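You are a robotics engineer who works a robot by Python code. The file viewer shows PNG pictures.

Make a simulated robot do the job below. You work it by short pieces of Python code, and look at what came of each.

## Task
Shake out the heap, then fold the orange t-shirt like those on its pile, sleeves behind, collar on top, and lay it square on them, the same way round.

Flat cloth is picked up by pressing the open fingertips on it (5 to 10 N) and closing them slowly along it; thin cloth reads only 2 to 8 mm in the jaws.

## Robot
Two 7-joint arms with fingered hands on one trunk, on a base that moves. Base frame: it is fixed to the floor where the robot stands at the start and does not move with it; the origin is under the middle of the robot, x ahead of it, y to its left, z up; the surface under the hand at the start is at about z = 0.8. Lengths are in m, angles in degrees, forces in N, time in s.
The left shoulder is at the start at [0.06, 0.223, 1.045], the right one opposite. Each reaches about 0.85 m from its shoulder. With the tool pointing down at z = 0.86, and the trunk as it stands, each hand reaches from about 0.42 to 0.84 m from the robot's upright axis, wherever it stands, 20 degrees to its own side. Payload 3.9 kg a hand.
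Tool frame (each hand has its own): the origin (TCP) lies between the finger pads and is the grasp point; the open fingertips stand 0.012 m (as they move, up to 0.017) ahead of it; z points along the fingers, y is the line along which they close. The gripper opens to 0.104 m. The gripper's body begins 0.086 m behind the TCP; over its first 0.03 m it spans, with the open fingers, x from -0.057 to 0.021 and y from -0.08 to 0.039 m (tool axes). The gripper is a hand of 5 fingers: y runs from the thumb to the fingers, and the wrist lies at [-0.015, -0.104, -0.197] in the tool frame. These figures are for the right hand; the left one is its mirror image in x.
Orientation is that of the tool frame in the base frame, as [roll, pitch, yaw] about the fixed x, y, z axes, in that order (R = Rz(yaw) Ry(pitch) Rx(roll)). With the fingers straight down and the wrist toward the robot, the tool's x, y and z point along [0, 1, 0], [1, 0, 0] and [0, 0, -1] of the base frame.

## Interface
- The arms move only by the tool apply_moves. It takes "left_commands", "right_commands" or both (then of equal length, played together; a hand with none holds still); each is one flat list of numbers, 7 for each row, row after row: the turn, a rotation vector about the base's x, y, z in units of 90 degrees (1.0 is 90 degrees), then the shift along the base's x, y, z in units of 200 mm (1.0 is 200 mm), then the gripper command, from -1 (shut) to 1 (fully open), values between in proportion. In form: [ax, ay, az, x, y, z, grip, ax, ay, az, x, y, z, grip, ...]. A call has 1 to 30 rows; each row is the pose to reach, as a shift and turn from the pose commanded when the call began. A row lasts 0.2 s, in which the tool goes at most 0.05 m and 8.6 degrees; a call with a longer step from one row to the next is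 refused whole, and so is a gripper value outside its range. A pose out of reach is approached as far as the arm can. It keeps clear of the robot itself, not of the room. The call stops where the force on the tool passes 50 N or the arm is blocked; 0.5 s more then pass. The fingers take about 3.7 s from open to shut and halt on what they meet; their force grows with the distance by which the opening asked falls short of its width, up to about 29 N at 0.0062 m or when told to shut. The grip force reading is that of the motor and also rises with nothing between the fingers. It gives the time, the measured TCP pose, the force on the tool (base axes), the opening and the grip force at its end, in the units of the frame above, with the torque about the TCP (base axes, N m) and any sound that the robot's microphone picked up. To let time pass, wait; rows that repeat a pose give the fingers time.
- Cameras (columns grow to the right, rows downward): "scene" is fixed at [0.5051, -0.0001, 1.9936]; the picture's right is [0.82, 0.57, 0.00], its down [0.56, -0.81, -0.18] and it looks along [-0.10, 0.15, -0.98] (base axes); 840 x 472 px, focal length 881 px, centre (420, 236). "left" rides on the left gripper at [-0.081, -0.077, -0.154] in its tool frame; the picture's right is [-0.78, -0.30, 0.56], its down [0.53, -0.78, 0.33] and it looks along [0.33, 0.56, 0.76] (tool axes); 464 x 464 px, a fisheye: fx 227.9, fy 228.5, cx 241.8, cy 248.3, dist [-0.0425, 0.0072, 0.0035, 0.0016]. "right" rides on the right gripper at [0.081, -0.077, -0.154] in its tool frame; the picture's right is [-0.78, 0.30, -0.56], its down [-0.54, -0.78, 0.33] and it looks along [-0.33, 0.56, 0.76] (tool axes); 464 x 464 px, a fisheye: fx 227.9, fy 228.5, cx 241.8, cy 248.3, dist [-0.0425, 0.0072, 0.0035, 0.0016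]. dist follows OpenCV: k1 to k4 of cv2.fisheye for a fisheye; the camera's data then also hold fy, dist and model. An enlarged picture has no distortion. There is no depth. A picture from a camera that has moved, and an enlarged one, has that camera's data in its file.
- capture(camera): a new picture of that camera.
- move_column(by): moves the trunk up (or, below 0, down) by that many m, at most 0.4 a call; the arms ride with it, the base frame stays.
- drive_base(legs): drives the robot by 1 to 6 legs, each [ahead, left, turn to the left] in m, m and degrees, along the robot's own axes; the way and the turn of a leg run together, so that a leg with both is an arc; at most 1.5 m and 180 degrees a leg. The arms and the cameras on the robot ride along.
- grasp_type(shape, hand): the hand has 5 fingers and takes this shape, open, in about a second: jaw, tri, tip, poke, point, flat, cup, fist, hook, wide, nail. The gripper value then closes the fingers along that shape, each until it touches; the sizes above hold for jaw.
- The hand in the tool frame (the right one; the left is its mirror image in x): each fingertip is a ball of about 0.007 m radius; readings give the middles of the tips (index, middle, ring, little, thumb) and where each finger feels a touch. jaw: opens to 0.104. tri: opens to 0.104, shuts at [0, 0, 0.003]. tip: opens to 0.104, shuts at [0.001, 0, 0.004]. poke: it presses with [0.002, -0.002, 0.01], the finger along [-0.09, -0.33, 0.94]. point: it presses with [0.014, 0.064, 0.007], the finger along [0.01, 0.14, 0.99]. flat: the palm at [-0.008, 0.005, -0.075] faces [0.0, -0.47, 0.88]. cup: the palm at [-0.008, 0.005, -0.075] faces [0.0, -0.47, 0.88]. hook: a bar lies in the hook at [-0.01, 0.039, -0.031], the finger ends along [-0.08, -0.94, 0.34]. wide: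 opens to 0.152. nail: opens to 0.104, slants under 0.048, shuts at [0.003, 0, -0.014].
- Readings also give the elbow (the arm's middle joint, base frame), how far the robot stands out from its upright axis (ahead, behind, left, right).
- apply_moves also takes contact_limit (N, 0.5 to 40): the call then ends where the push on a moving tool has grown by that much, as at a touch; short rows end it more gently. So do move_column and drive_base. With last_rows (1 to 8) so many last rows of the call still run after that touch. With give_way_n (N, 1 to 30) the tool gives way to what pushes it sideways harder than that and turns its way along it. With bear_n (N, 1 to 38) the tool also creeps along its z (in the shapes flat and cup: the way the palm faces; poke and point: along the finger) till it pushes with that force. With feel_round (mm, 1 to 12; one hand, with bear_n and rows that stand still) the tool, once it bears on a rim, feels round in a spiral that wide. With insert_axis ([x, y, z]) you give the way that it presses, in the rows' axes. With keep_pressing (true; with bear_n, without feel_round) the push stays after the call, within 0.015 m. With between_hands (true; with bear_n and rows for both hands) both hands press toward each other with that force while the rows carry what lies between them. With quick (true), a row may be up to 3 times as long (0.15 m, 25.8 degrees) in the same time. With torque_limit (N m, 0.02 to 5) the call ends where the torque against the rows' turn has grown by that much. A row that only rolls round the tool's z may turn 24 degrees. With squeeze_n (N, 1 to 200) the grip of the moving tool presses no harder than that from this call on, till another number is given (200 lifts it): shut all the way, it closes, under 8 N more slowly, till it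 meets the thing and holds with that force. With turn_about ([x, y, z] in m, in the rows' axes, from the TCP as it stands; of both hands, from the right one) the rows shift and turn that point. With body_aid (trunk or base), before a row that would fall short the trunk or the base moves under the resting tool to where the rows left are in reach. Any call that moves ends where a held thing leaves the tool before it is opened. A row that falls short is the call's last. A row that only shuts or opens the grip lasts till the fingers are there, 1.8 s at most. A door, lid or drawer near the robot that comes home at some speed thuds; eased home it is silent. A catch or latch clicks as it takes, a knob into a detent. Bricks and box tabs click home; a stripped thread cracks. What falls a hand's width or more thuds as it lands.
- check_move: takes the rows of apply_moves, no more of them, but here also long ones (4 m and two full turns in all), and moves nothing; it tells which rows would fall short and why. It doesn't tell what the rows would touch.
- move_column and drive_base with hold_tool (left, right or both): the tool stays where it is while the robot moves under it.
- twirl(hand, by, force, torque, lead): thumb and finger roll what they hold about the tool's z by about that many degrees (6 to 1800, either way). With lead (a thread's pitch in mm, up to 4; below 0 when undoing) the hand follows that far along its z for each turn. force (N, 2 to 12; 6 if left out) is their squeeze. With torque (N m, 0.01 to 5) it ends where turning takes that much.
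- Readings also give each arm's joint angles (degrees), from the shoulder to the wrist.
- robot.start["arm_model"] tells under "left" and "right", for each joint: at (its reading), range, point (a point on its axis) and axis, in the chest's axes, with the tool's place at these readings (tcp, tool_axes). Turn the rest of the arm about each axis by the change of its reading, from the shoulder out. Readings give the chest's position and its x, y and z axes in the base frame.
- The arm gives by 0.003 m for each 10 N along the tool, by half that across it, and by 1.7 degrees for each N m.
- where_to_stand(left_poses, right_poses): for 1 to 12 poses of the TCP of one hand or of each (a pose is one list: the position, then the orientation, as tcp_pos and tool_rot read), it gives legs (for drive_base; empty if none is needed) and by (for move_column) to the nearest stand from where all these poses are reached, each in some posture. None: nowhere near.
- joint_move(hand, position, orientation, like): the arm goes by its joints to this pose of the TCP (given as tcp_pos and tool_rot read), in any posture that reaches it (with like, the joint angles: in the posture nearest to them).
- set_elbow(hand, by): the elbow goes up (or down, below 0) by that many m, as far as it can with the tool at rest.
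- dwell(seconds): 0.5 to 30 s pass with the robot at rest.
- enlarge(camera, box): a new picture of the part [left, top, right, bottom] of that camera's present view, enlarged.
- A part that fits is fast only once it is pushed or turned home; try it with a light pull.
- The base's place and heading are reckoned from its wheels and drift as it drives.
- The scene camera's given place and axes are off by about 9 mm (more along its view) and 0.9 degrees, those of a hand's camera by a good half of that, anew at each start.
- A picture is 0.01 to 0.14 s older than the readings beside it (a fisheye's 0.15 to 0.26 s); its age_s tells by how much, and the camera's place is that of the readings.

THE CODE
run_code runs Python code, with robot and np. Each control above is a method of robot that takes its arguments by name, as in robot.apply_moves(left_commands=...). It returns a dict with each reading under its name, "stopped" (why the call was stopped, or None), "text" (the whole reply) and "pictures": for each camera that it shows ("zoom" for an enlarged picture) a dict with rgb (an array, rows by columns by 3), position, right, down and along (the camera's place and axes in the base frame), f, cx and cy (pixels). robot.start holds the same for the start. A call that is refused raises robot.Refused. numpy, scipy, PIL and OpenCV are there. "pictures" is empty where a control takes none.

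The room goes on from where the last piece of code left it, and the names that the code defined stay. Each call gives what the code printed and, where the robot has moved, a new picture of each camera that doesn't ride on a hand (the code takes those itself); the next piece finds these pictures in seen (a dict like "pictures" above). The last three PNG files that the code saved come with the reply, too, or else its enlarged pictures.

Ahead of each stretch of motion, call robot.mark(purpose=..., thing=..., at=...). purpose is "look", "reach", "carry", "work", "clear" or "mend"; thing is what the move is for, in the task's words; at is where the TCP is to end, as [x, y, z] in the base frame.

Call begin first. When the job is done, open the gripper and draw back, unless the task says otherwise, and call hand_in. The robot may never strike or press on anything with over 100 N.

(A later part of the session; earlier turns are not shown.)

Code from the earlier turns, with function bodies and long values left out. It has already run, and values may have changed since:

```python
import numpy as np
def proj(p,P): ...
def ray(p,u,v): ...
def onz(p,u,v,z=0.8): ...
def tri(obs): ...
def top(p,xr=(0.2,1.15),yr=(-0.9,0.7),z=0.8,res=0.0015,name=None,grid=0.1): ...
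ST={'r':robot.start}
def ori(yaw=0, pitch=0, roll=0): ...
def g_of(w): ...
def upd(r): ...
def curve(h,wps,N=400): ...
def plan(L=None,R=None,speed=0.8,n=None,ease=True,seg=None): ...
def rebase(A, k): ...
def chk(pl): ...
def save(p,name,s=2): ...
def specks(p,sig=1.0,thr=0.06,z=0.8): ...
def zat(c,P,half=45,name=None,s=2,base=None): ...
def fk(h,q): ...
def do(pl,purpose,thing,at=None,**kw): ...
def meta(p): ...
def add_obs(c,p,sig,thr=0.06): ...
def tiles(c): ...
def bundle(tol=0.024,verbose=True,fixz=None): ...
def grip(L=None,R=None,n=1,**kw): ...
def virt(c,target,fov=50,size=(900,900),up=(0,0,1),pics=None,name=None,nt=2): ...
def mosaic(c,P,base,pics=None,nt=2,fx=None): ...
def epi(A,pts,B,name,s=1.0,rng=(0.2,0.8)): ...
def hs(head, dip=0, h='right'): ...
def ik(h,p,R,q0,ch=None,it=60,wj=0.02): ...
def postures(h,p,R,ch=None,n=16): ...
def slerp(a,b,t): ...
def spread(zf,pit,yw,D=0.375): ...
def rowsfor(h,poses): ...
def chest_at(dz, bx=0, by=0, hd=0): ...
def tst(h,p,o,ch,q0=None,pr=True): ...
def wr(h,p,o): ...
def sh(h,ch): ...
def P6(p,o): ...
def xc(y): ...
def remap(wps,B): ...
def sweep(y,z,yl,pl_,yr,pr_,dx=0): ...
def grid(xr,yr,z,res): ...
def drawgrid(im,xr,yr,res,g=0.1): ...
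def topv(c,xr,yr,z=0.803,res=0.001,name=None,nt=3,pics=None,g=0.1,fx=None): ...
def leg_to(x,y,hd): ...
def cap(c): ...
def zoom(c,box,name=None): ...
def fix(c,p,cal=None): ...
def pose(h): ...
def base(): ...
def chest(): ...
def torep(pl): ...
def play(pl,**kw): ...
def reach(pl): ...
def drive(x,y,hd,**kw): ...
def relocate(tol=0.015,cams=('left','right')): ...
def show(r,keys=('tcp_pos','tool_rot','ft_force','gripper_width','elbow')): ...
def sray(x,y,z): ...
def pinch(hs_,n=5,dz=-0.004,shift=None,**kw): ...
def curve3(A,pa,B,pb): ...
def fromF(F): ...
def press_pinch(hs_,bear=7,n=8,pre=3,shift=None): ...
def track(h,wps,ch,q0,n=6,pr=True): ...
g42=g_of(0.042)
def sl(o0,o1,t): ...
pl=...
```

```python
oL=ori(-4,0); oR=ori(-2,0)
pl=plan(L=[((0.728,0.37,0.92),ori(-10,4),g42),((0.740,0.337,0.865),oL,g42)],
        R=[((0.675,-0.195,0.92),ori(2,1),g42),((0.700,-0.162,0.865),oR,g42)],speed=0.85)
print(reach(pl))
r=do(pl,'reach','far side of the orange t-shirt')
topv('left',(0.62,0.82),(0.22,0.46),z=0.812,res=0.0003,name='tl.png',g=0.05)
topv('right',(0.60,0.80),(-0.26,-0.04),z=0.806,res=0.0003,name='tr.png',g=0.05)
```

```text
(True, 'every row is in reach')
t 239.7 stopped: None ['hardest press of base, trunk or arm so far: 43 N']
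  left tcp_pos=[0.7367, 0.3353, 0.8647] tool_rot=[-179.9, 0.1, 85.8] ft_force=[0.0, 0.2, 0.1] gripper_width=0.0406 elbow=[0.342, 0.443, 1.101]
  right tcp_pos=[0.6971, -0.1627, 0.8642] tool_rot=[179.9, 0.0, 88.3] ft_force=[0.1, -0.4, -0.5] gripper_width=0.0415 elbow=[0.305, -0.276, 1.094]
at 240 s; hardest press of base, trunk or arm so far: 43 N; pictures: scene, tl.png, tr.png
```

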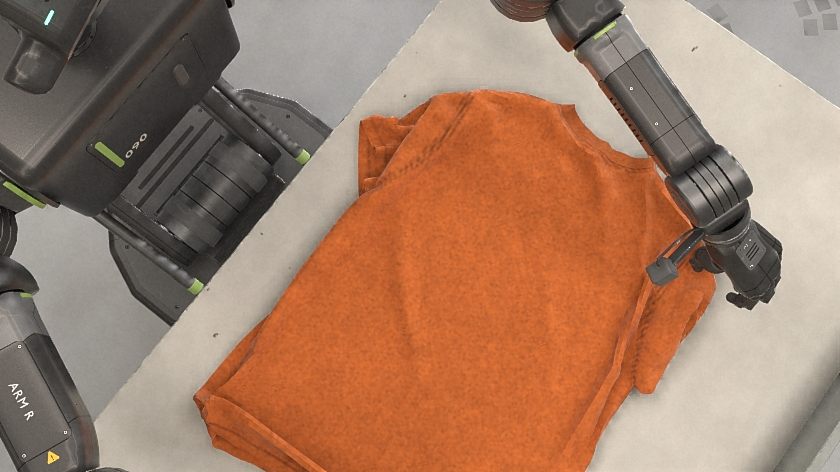

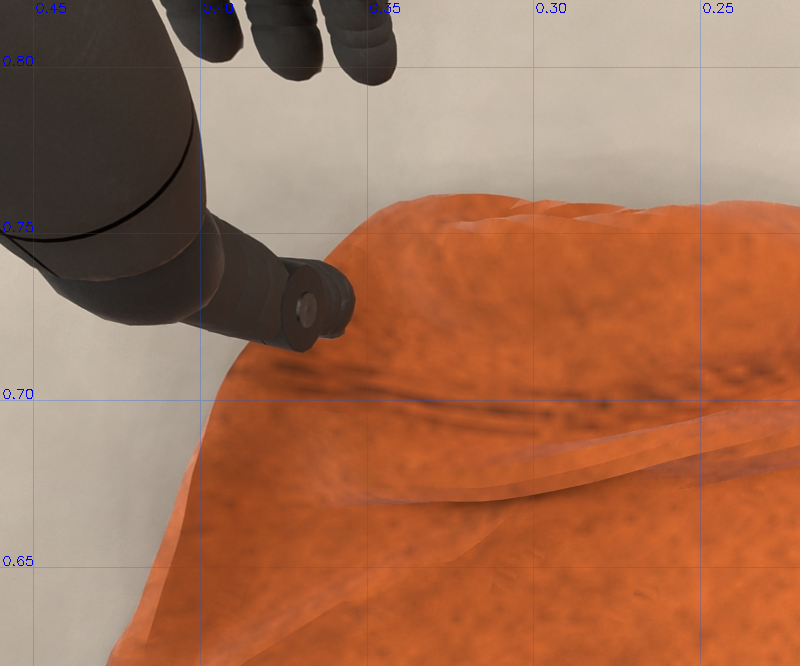

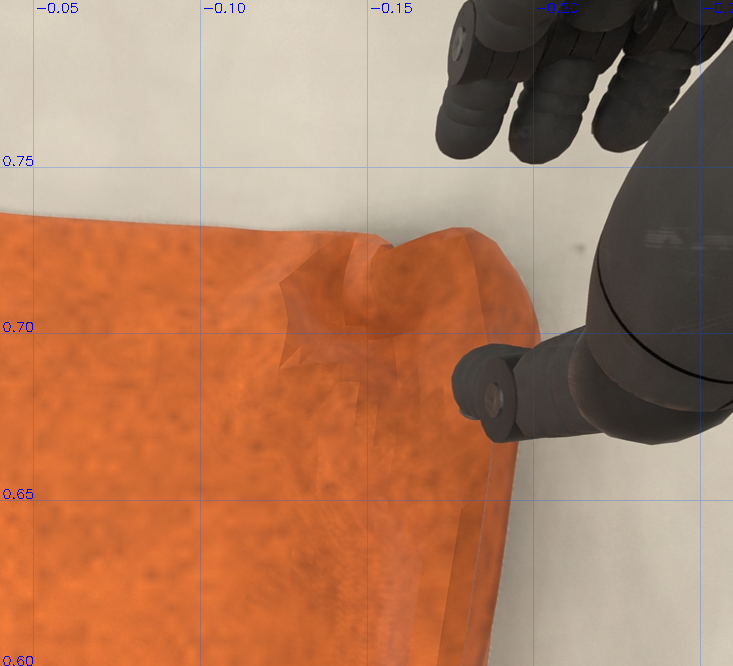

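```python
pl=plan(L=[((0.738,0.335,0.823),oL,g42)],R=[((0.697,-0.162,0.819),oR,g42)],speed=0.5)
r=do(pl,'reach','far side of the orange t-shirt')
r=press_pinch(['left','right'],bear=6,shift={'left':(-0.012,0,0),'right':(-0.012,0,0)})
V=virt('left',pose('left')[0],fov=50,name='vl.png',size=(800,700))
V=virt('right',pose('right')[0],fov=50,name='vr.png',size=(800,700))
```

```text
t 241.3 stopped: None ['hardest press of base, trunk or arm so far: 43 N']
  left tcp_pos=[0.7351, 0.3349, 0.823] tool_rot=[179.8, -0.2, 86.4] ft_force=[0.1, 0.2, 0.1] gripper_width=0.0406 elbow=[0.342, 0.439, 1.081]
  right tcp_pos=[0.6943, -0.1633, 0.8192] tool_rot=[-180.0, 0.0, 87.8] ft_force=[-0.1, -0.1, -0.3] gripper_width=0.0415 elbow=[0.305, -0.273, 1.076]
t 244.2 stopped: None ['hardest press of base, trunk or arm so far: 43 N']
  left tcp_pos=[0.724, 0.3359, 0.8113] tool_rot=[179.3, -0.1, 86.5] ft_force=[1.2, 1.7, 7.1] gripper_width=0.0077 elbow=[0.337, 0.451, 1.076]
  right tcp_pos=[0.6834, -0.1644, 0.8119] tool_rot=[179.4, 0.0, 87.7] ft_force=[0.9, -1.6, 6.4] gripper_width=0.0105 elbow=[0.299, -0.284, 1.073]
left 28.7 [[-0.0066, 0.0153, 0.0117], None, None, None, None] [[-0.0091, 0.0148, 0.0035], [0.0113, 0.0104, 0.0028], [0.0277, 0.0077, -0.0004], [0.042, 0.0096, -0.0122], [-0.0031, 0.0014, -0.0022]]
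right 29.1 [[0.0056, 0.0165, 0.0116], None, None, None, None] [[0.0108, 0.014, 0.0039], [-0.0104, 0.0117, 0.0038], [-0.0287, 0.0077, 0.0], [-0.042, 0.0087, -0.0119], [0.0043, -0.001, -0.0018]]
at 245 s; hardest press of base, trunk or arm so far: 43 N; pictures: scene, vl.png, vr.png
```

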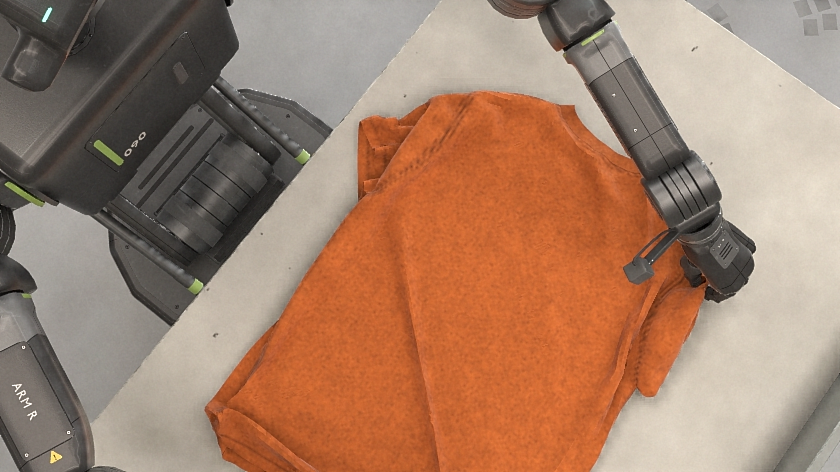

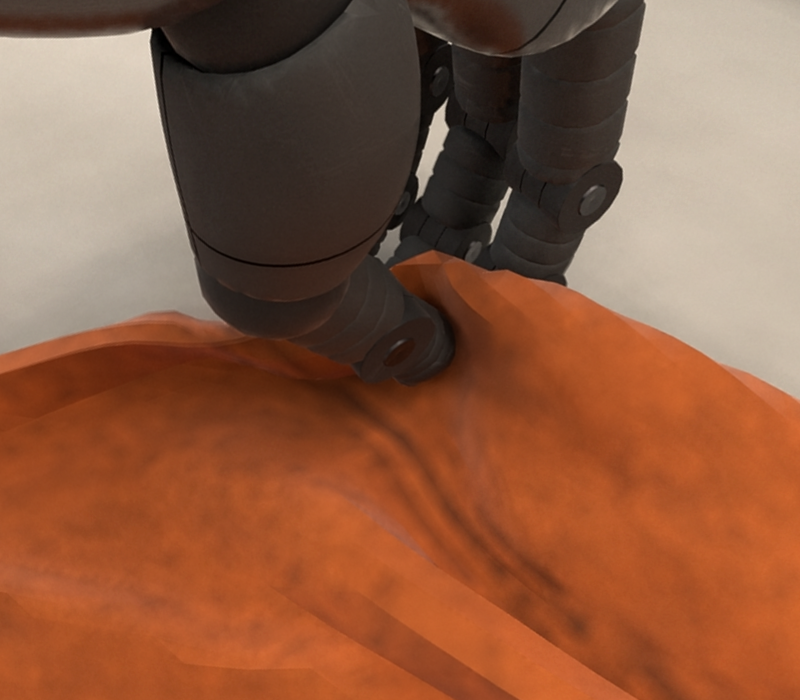

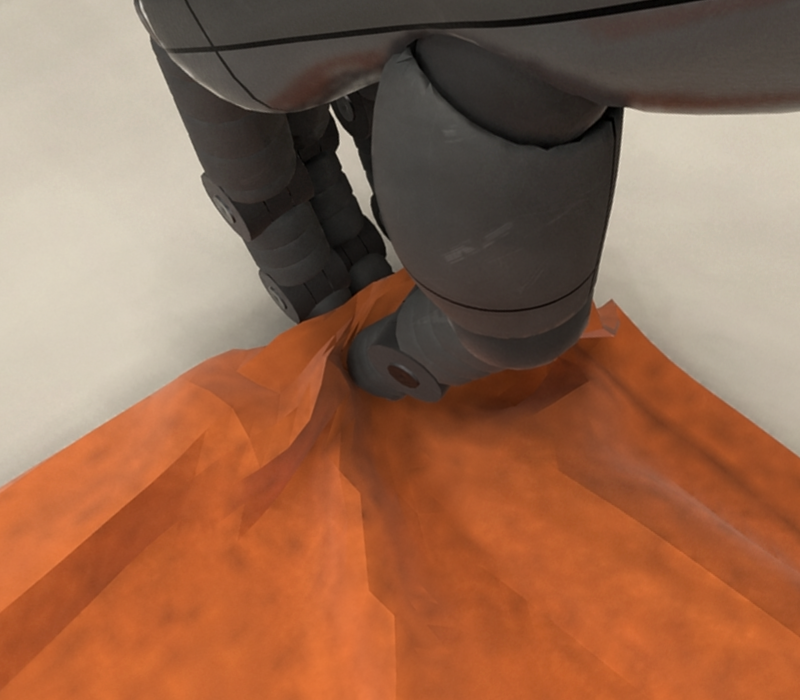

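```python
pl=plan(L=[((0.708,0.339,0.865),ori(-3,5)),((0.662,0.342,0.908),ori(-2,20)),((0.620,0.343,0.888),ori(-2,35)),((0.598,0.343,0.848),ori(-2,43))],
        R=[((0.674,-0.165,0.858),ori(-2,5)),((0.642,-0.166,0.897),ori(-2,20)),((0.608,-0.165,0.88),ori(-2,35)),((0.588,-0.165,0.845),ori(-2,43))],speed=0.55)
print(reach(pl),len(pl['left']))
qL=np.array(ST['r']['left_joint angles']); qR=np.array(ST['r']['right_joint angles'])
track('left',[pose('left'),((0.598,0.343,0.848),ori(-2,43))],chest(),qL); track('right',[pose('right'),((0.588,-0.165,0.845),ori(-2,43))],chest(),qR)
print(robot.check_move(left_commands=[float(x) for x in torep(pl)['left'].ravel()],right_commands=[float(x) for x in torep(pl)['right'].ravel()])['text'])
```

```text
(True, 'every row is in reach') 12
  left [0.6  0.34 0.85] OK  [ 59.  62. -80. 110. -24. -50. 102.] 0.0 0.0 el [0.2  0.59 1.01] d 0.396
  right [ 0.59 -0.16  0.84] OK  [ 62.  53. -82. 106. -22. -52.  98.] 0.0 0.0 el [ 0.18 -0.39  0.99] d 0.412
every row is in reach
left fingertips at the last pose, as now bent (base frame): [[0.607, 0.332, 0.85], [0.599, 0.352, 0.845], [0.597, 0.369, 0.846], [0.592, 0.383, 0.857], [0.594, 0.336, 0.846]]
right fingertips at the last pose, as now bent (base frame): [[0.597, -0.165, 0.848], [0.593, -0.177, 0.846], [0.588, -0.194, 0.845], [0.581, -0.208, 0.855], [0.584, -0.163, 0.842]]
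at 246 s; hardest press of base, trunk or arm so far: 43 N; pictures: scene
```

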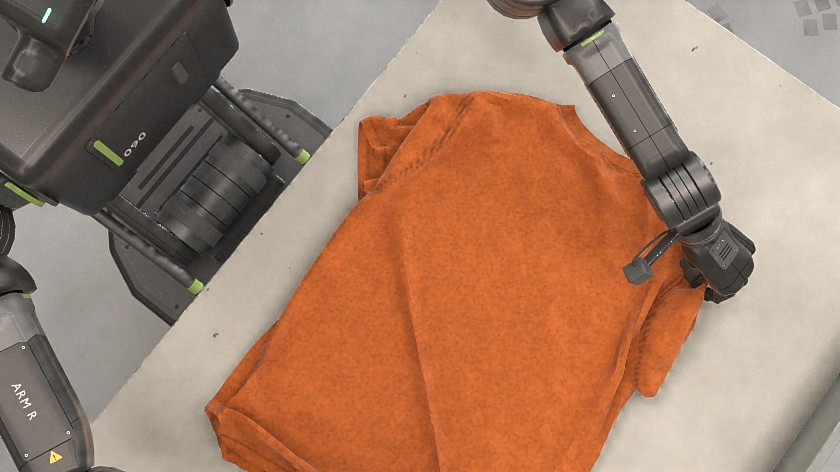

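```python
pl=plan(L=[((0.708,0.339,0.865),ori(-3,5)),((0.662,0.342,0.908),ori(-2,20)),((0.620,0.343,0.888),ori(-2,35))],
        R=[((0.674,-0.165,0.858),ori(-2,5)),((0.642,-0.166,0.897),ori(-2,20)),((0.608,-0.165,0.88),ori(-2,35))],speed=0.55)
r=do(pl,'work','far side of the orange t-shirt')
topv('scene',(0.15,0.95),(-0.25,0.55),z=0.805,res=0.0008,name='t.png',g=0.1)
V=virt('left',(0.64,0.30,0.84),fov=85,name='vl.png',size=(900,700))
V=virt('right',(0.63,-0.12,0.84),fov=85,name='vr.png',size=(900,700))
```

```text
t 249.0 stopped: None ['hardest press of base, trunk or arm so far: 43 N']
  left tcp_pos=[0.6152, 0.3414, 0.8835] tool_rot=[145.8, -0.1, 87.9] ft_force=[-0.1, 0.0, -0.4] gripper_width=0.0034 elbow=[0.225, 0.584, 1.067]
  right tcp_pos=[0.6043, -0.1661, 0.8755] tool_rot=[145.6, 0.1, 88.1] ft_force=[0.4, 0.0, -0.5] gripper_width=0.0077 elbow=[0.203, -0.39, 1.049]
at 252 s; hardest press of base, trunk or arm so far: 43 N; pictures: scene, t.png, vl.png, vr.png
```

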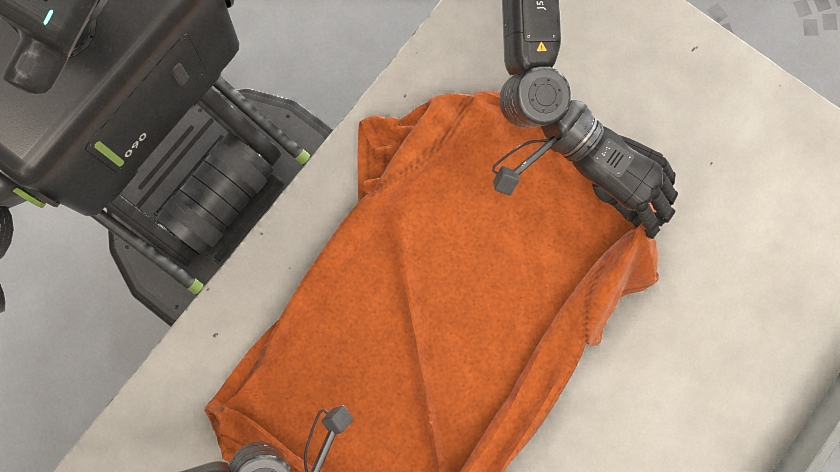

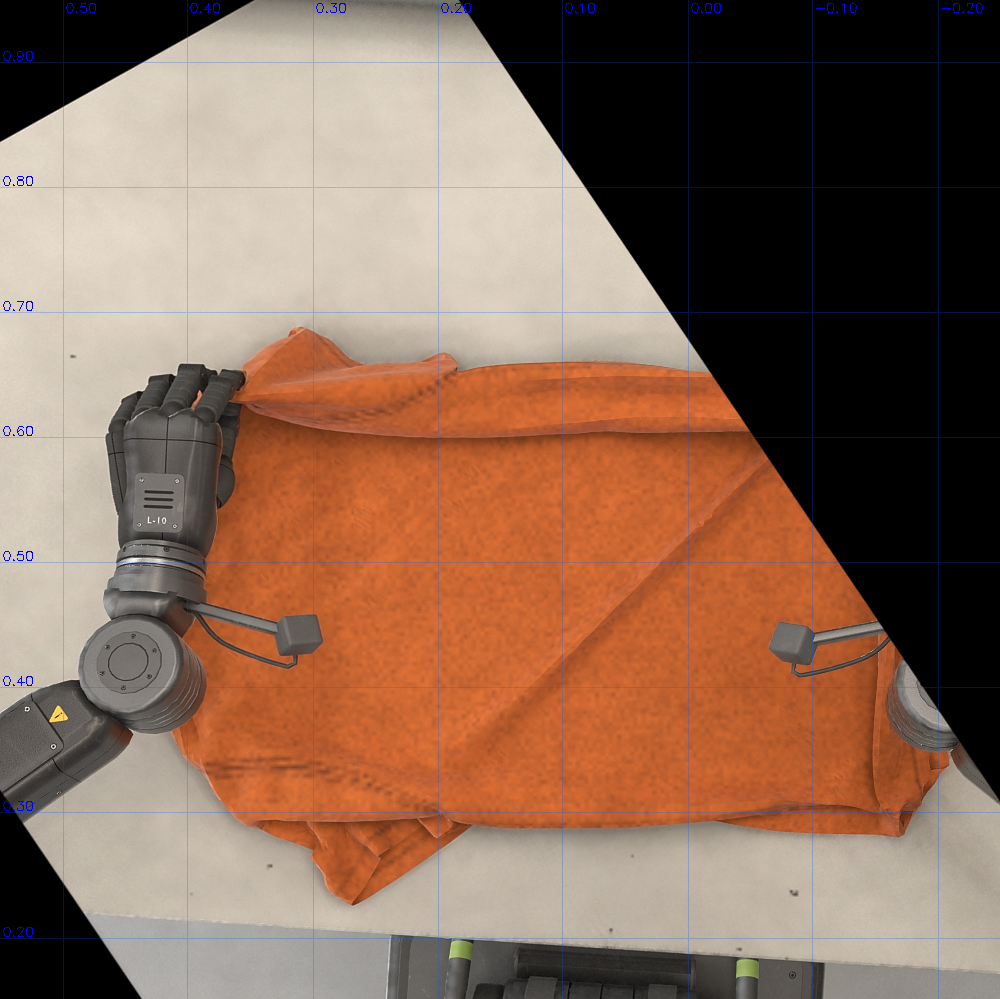

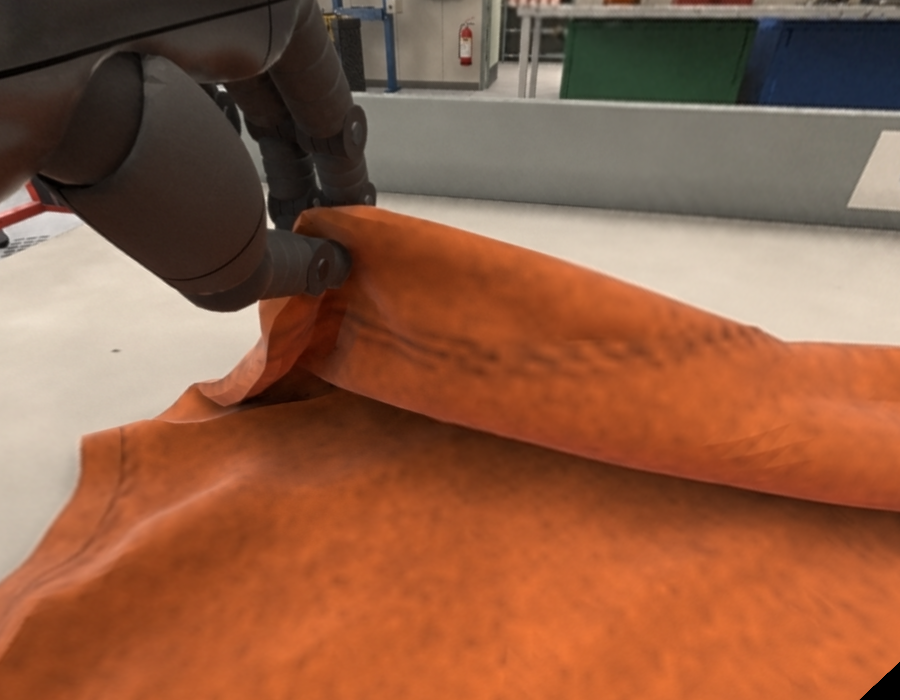

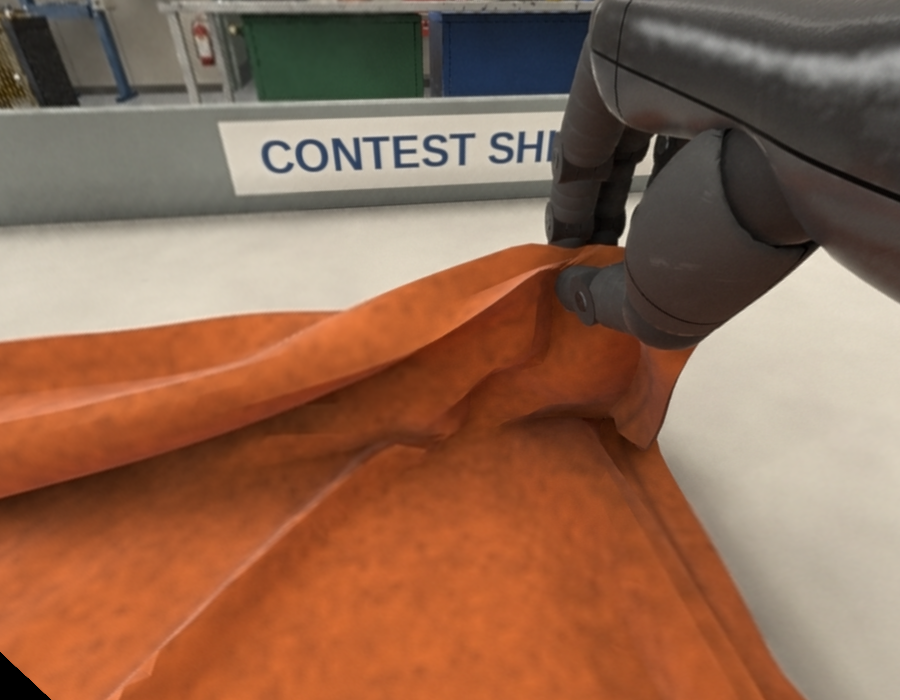

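```python
topv('scene',(0.55,0.75),(-0.08,0.42),z=0.82,res=0.0004,name='t.png',g=0.05)
V=virt('left',(0.63,0.10,0.83),fov=70,name='vl.png',size=(1000,700))
V=virt('right',(0.63,0.05,0.83),fov=70,name='vr.png',size=(1000,700))
```

```text
at 253 s; hardest press of base, trunk or arm so far: 43 N; pictures: t.png, vl.png, vr.png
```

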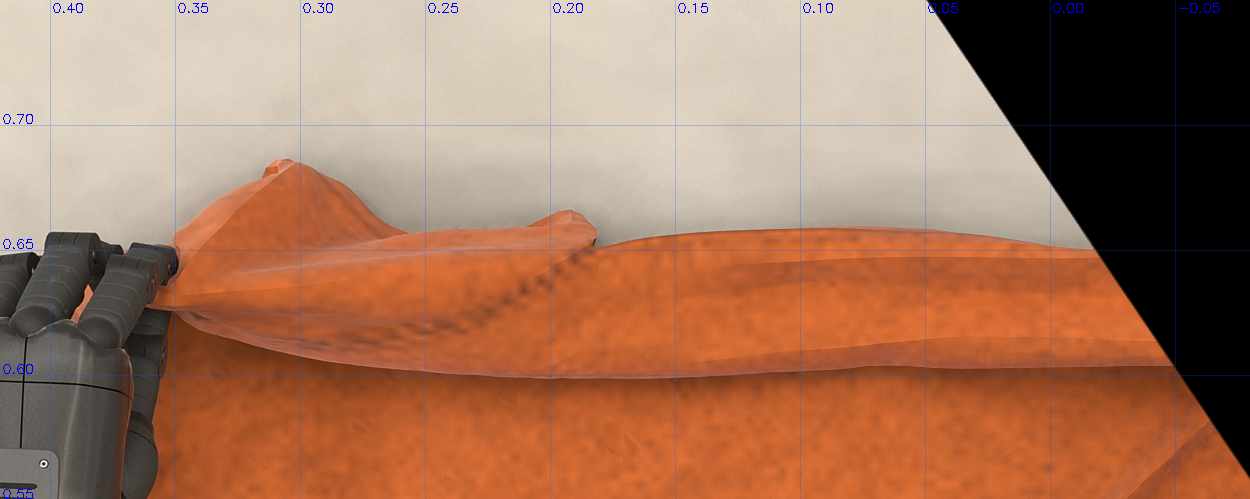

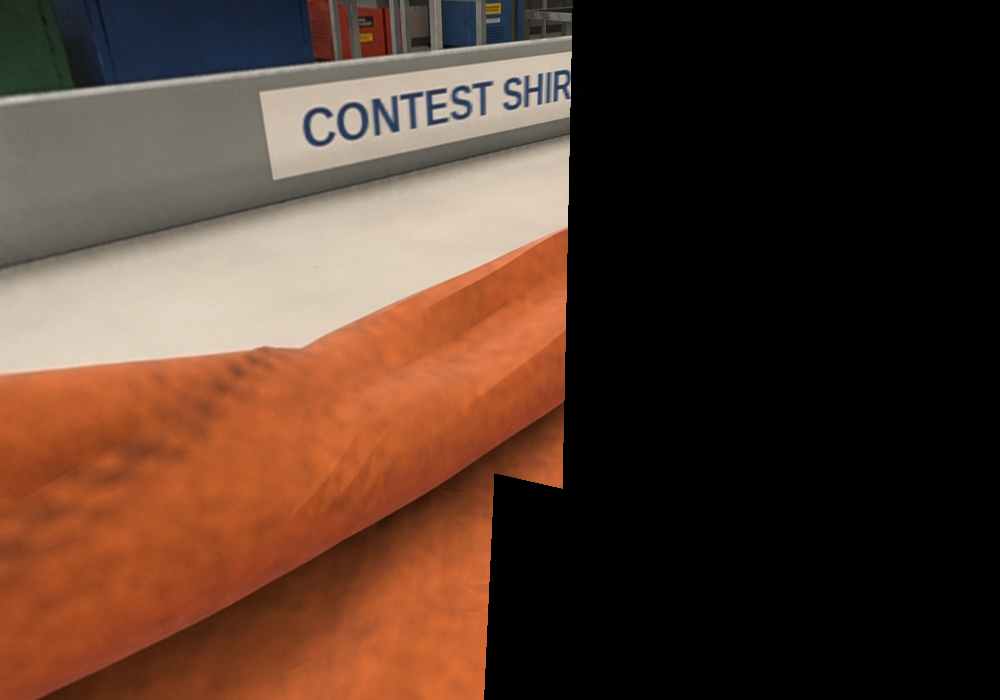

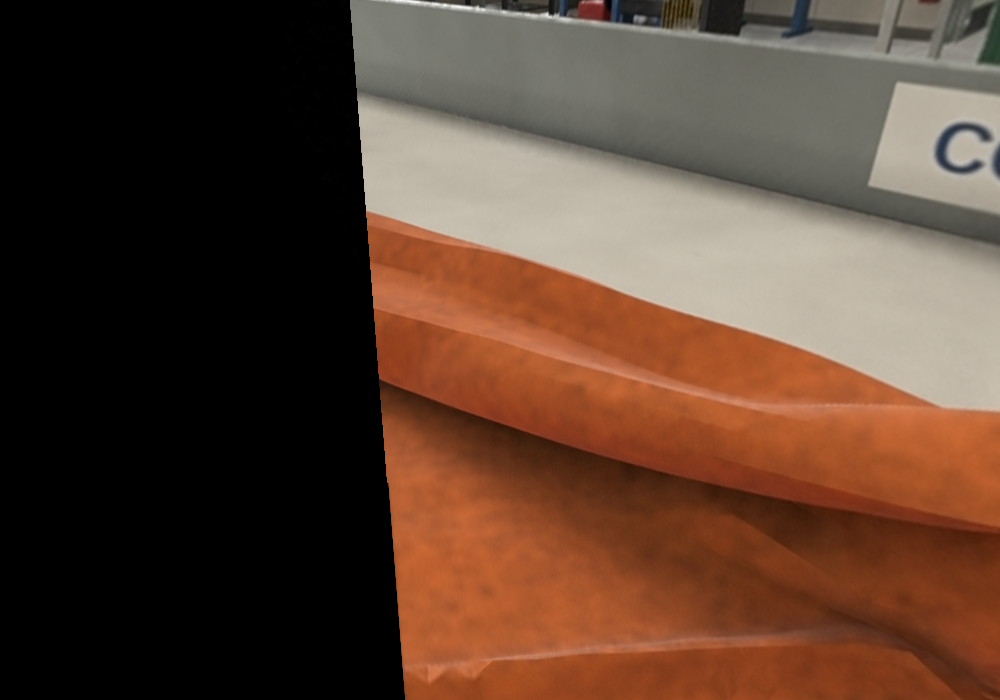

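```python
VL=virt('left',(0.63,0.10,0.83),fov=70,size=(1000,700)); VR=V
def srt(x,y,z,W,u,v):
    s=sray(x,y,z); return s
print(sray(0.655,0.183,0.82))
```

```text
({'position': array([ 5.0510e-01, -1.0000e-04,  1.9936e+00]), 'right': array([0.8212, 0.5707, 0.    ]), 'down': array([ 0.5615, -0.808 , -0.1786]), 'along': array([-0.1019,  0.1466, -0.9839]), 'f': 1598.9, 'cx': 77.5, 'cy': 428.4, 'age_s': 0.059, 'rgb': array([[[161, 159, 159],
        [151, 149, 147],
        [152, 151, 150],
        ...,
        [161,  81,  38],
        [161,  77,  37],
        [163,  79,  38]],

       [[156, 153, 154],
        [153, 152, 149],
        [151, 150, 149],
        ...,
        [162,  79,  38],
        [165,  81,  39],
        [168,  85,  42]],

       [[151, 150, 148],
        [153, 153, 150],
        [154, 153, 150],
        ...,
        [163,  80,  41],
        [165,  82,  41],
        [163,  81,  38]],

       ...,

       [[197, 187, 170],
        [198, 186, 171],
        [198, 187, 174],
        ...,
        [205, 197, 181],
        [208, 197, 181],
        [208, 199, 181]],

       [[200, 188, 173],
        [200, 186, 171],
        [199, 188, 173],
        ...,
        [206, 196, 180],
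        [208, 197, 180],
        [208, 198, 181]],

       [[197, 187, 172],
        [196, 183, 169],
        [199, 186, 172],
        ...,
        [202, 193, 178],
        [206, 195, 179],
        [210, 198, 183]]], shape=(472, 840, 3), dtype=uint8), 'odo': array([ 0.00132935,  0.00228546, -0.00043926])}, np.float64(389.5183905232318), np.float64(628.3240881555754))
at 253 s; hardest press of base, trunk or arm so far: 43 N; pictures: 958_zoom.png, 959_zoom.png, 960_zoom.png
```

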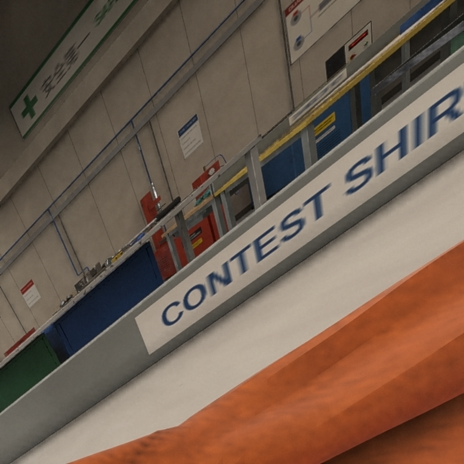

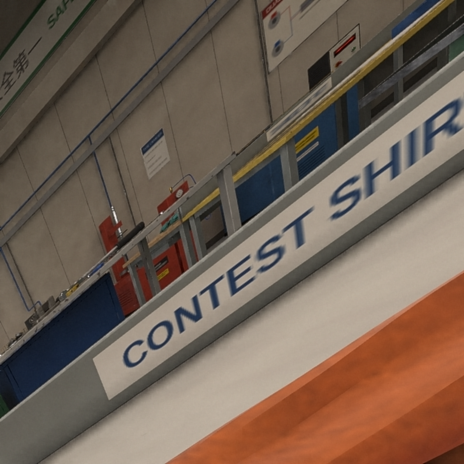

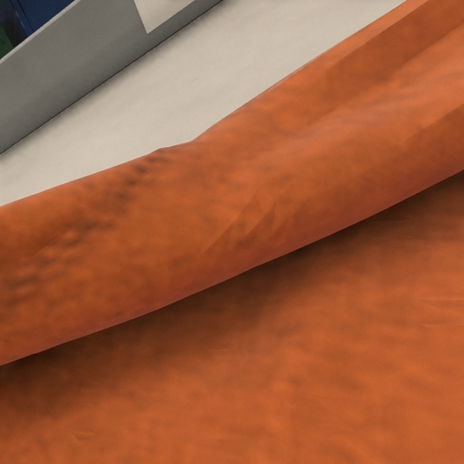

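```python
S=fix('scene',cap('scene'))
print('armpit',tri([sray(0.653,0.183,0.82),(VL,303,348)]))
edge=[sray(x,y,0.82)[1:] for x,y in [(0.652,0.18),(0.657,0.14),(0.659,0.09),(0.657,0.04),(0.651,-0.01)]]
curve3(S,edge,VR,[(368,211),(440,236),(520,257),(600,289),(700,317),(800,346),(940,406)])
lead=[sray(x,y,0.82)[1:] for x,y in [(0.599,0.18),(0.601,0.1),(0.604,0.0)]]
curve3(S,lead,VR,[(380,380),(500,425),(700,483),(1000,532)])
print(VL['position'],VR['position'])
save(cap('left'),'l.png',1.5)
```

```text
armpit (array([0.64668038, 0.17486083, 0.85564709]), [0.0030467524037194843, 0.003046752403719454])
[0.659 0.168 0.843] 0.0132
[0.653 0.136 0.853] 0.0001
[0.655 0.088 0.852] 0.0001
[0.653 0.039 0.853] 0.0
[ 0.646 -0.01   0.858] 0.0001
[0.628 0.166 0.766] 0.0332
[0.607 0.097 0.809] 0.006
[ 0.603 -0.     0.83 ] 0.0
[0.47384866 0.27288331 0.9595792 ] [ 0.46535399 -0.0831462   0.961254  ]
at 253 s; hardest press of base, trunk or arm so far: 43 N; pictures: l.png
```

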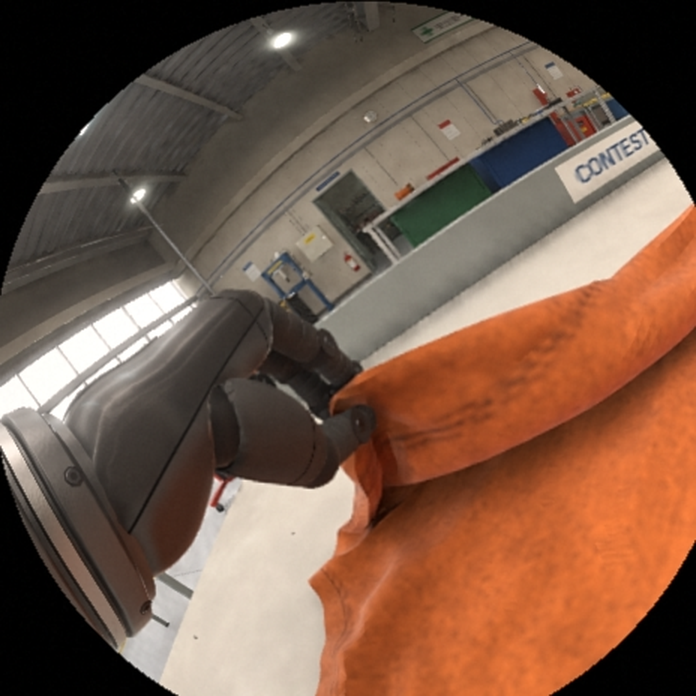

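```python
pl=plan(L=[((0.606,0.352,0.928),ori(-2,25))],R=[((0.596,-0.175,0.915),ori(-2,25))],speed=0.4)
r=do(pl,'work','far side of the orange t-shirt')
topv('scene',(0.25,0.75),(-0.22,0.48),z=0.805,res=0.0007,name='t.png',g=0.1)
V=virt('left',(0.62,0.25,0.87),fov=90,name='vl.png',size=(900,700))
V=virt('right',(0.62,-0.08,0.87),fov=90,name='vr.png',size=(900,700))
```

```text
t 254.7 stopped: None ['hardest press of base, trunk or arm so far: 43 N']
  left tcp_pos=[0.6032, 0.3501, 0.9281] tool_rot=[154.7, -0.2, 87.8] ft_force=[-0.1, -0.4, -0.5] gripper_width=0.0034 elbow=[0.219, 0.591, 1.105]
  right tcp_pos=[0.5928, -0.1758, 0.9155] tool_rot=[155.2, 0.1, 88.4] ft_force=[0.6, 0.3, -0.7] gripper_width=0.0077 elbow=[0.2, -0.397, 1.094]
at 256 s; hardest press of base, trunk or arm so far: 43 N; pictures: scene, t.png, vl.png, vr.png
```

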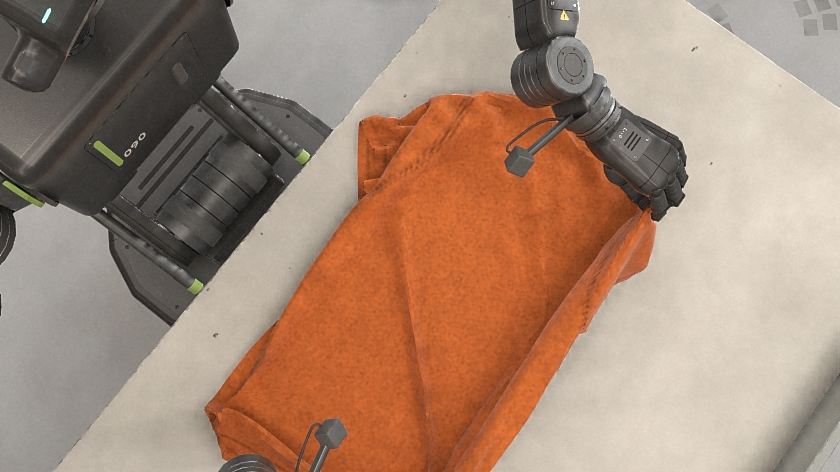

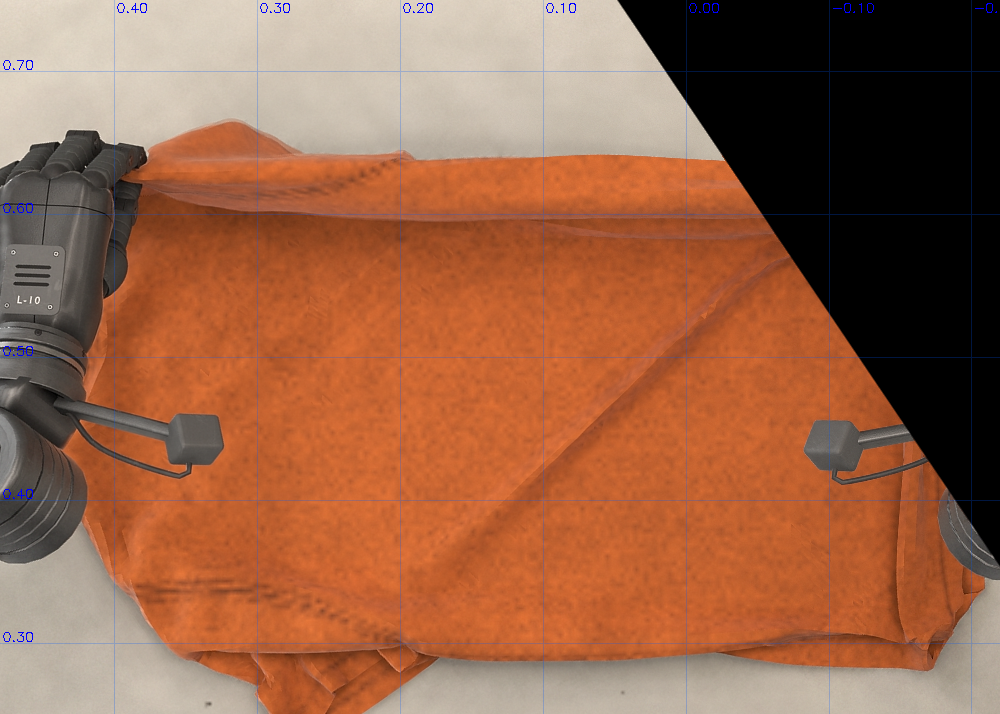

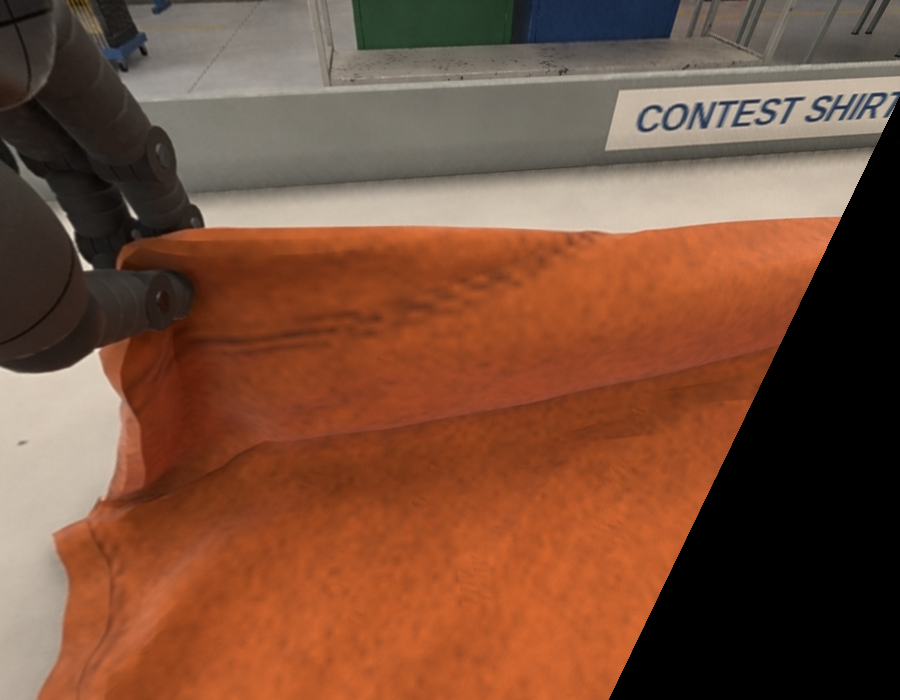

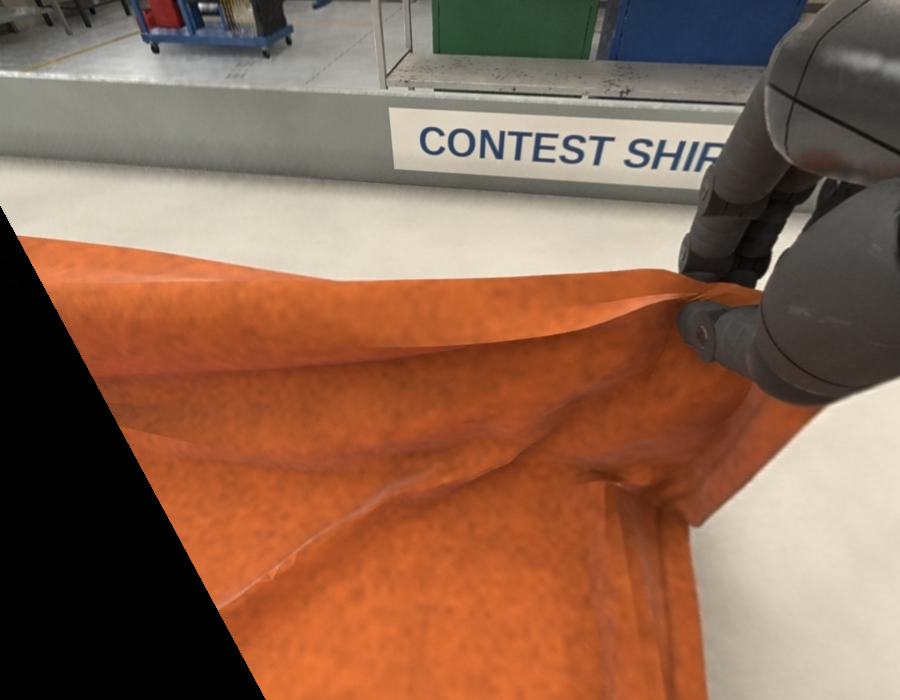

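```python
pl=plan(L=[((0.572,0.355,0.917),ori(-2,33)),((0.553,0.356,0.885),ori(-2,42))],R=[((0.566,-0.177,0.905),ori(-2,33)),((0.550,-0.177,0.878),ori(-2,42))],speed=0.4)
r=do(pl,'work','far side of the orange t-shirt')
topv('scene',(0.25,0.75),(-0.22,0.48),z=0.805,res=0.0007,name='t.png',g=0.1)
V=virt('left',(0.60,0.25,0.85),fov=90,name='vl.png',size=(900,700))
V=virt('right',(0.60,-0.08,0.85),fov=90,name='vr.png',size=(900,700))
```

```text
t 257.6 stopped: None ['hardest press of base, trunk or arm so far: 43 N']
  left tcp_pos=[0.5495, 0.3544, 0.8844] tool_rot=[138.5, 0.4, 88.2] ft_force=[0.2, -0.6, 0.1] gripper_width=0.0034 elbow=[0.176, 0.611, 1.063]
  right tcp_pos=[0.5474, -0.1784, 0.8775] tool_rot=[137.9, -0.1, 87.9] ft_force=[0.1, 0.8, -0.1] gripper_width=0.0077 elbow=[0.157, -0.415, 1.039]
at 258 s; hardest press of base, trunk or arm so far: 43 N; pictures: scene, t.png, vl.png, vr.png
```

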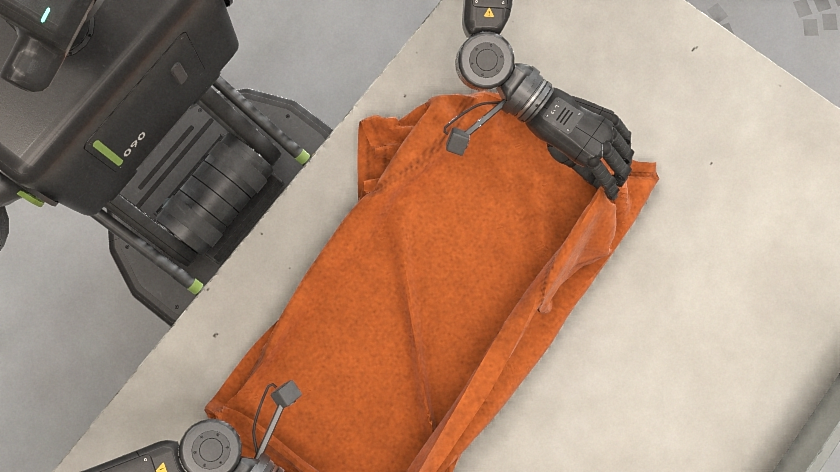

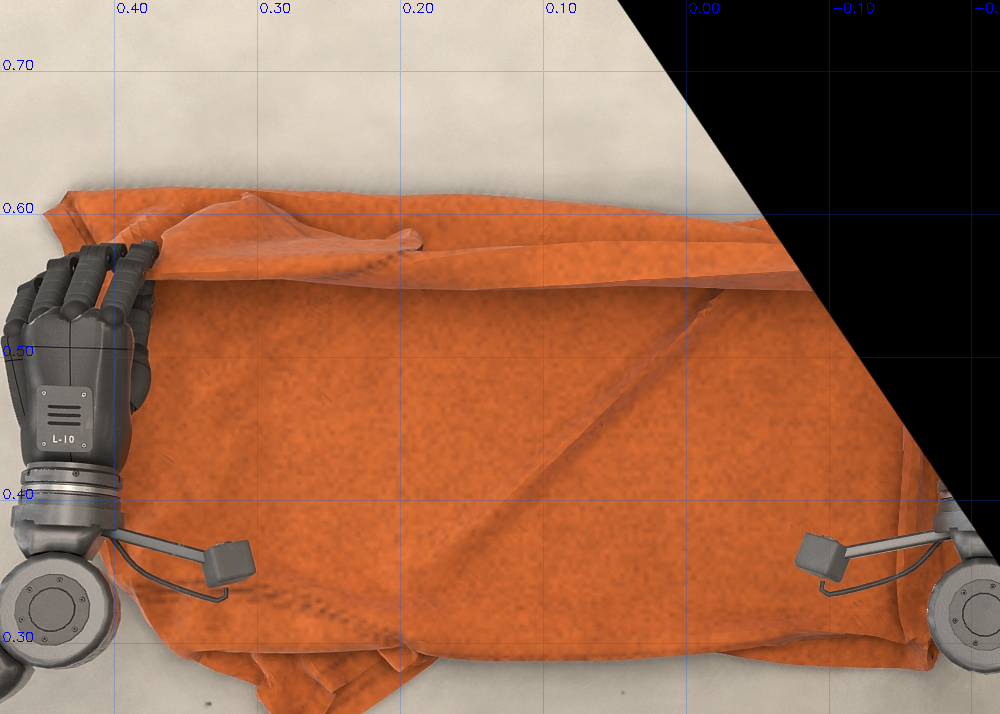

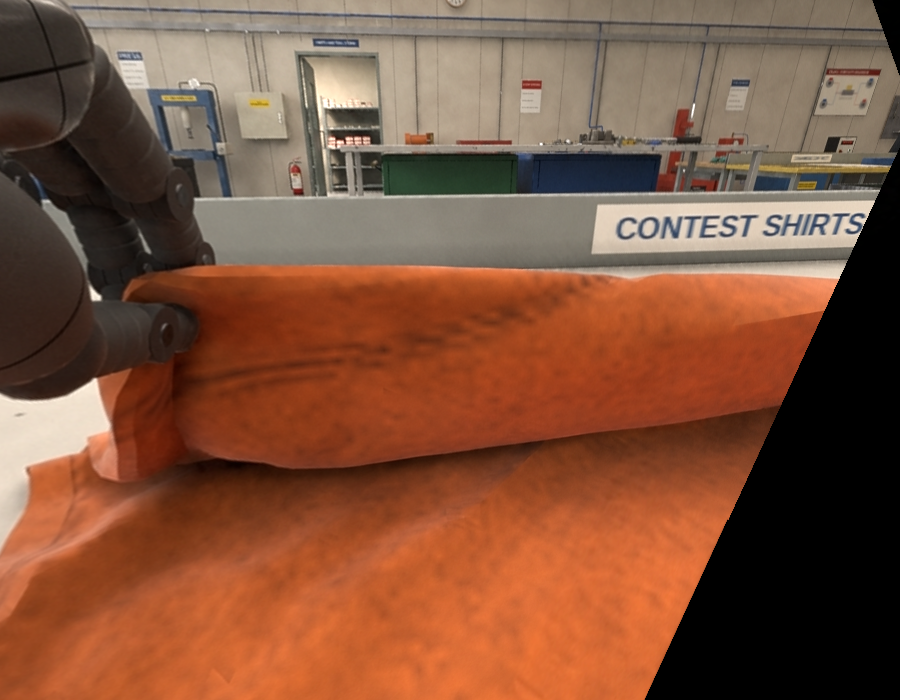

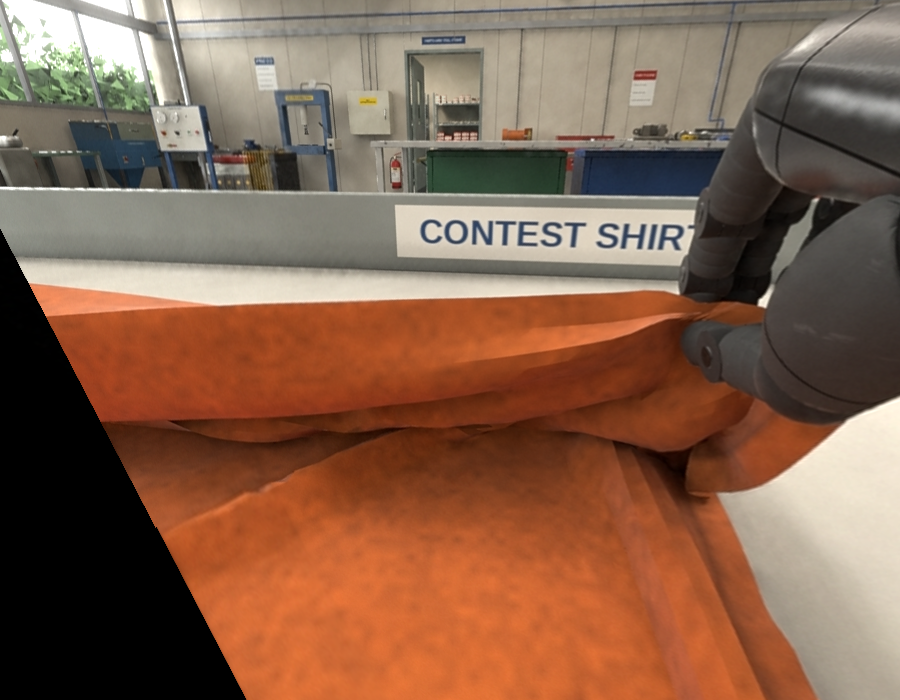

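```python
pl=plan(L=[((0.610,0.356,0.938),ori(-2,22)),((0.662,0.354,0.900),ori(-2,12))],R=[((0.594,-0.178,0.920),ori(-2,22)),((0.648,-0.180,0.876),ori(-2,12))],speed=0.45)
r=do(pl,'mend','far side of the orange t-shirt')
topv('scene',(0.25,0.75),(-0.22,0.48),z=0.805,res=0.0007,name='t.png',g=0.1)
V=virt('left',(0.66,0.25,0.85),fov=90,name='vl.png',size=(900,700))
V=virt('right',(0.65,-0.08,0.85),fov=90,name='vr.png',size=(900,700))
```

```text
t 260.7 stopped: None ['hardest press of base, trunk or arm so far: 43 N']
  left tcp_pos=[0.6583, 0.3532, 0.8999] tool_rot=[167.7, -0.2, 87.9] ft_force=[-0.3, -0.8, -0.2] gripper_width=0.0034 elbow=[0.27, 0.55, 1.115]
  right tcp_pos=[0.645, -0.1815, 0.8763] tool_rot=[168.0, 0.2, 88.0] ft_force=[0.0, 0.8, -0.5] gripper_width=0.0015 elbow=[0.249, -0.355, 1.098]
at 263 s; hardest press of base, trunk or arm so far: 43 N; pictures: scene, t.png, vl.png, vr.png
```

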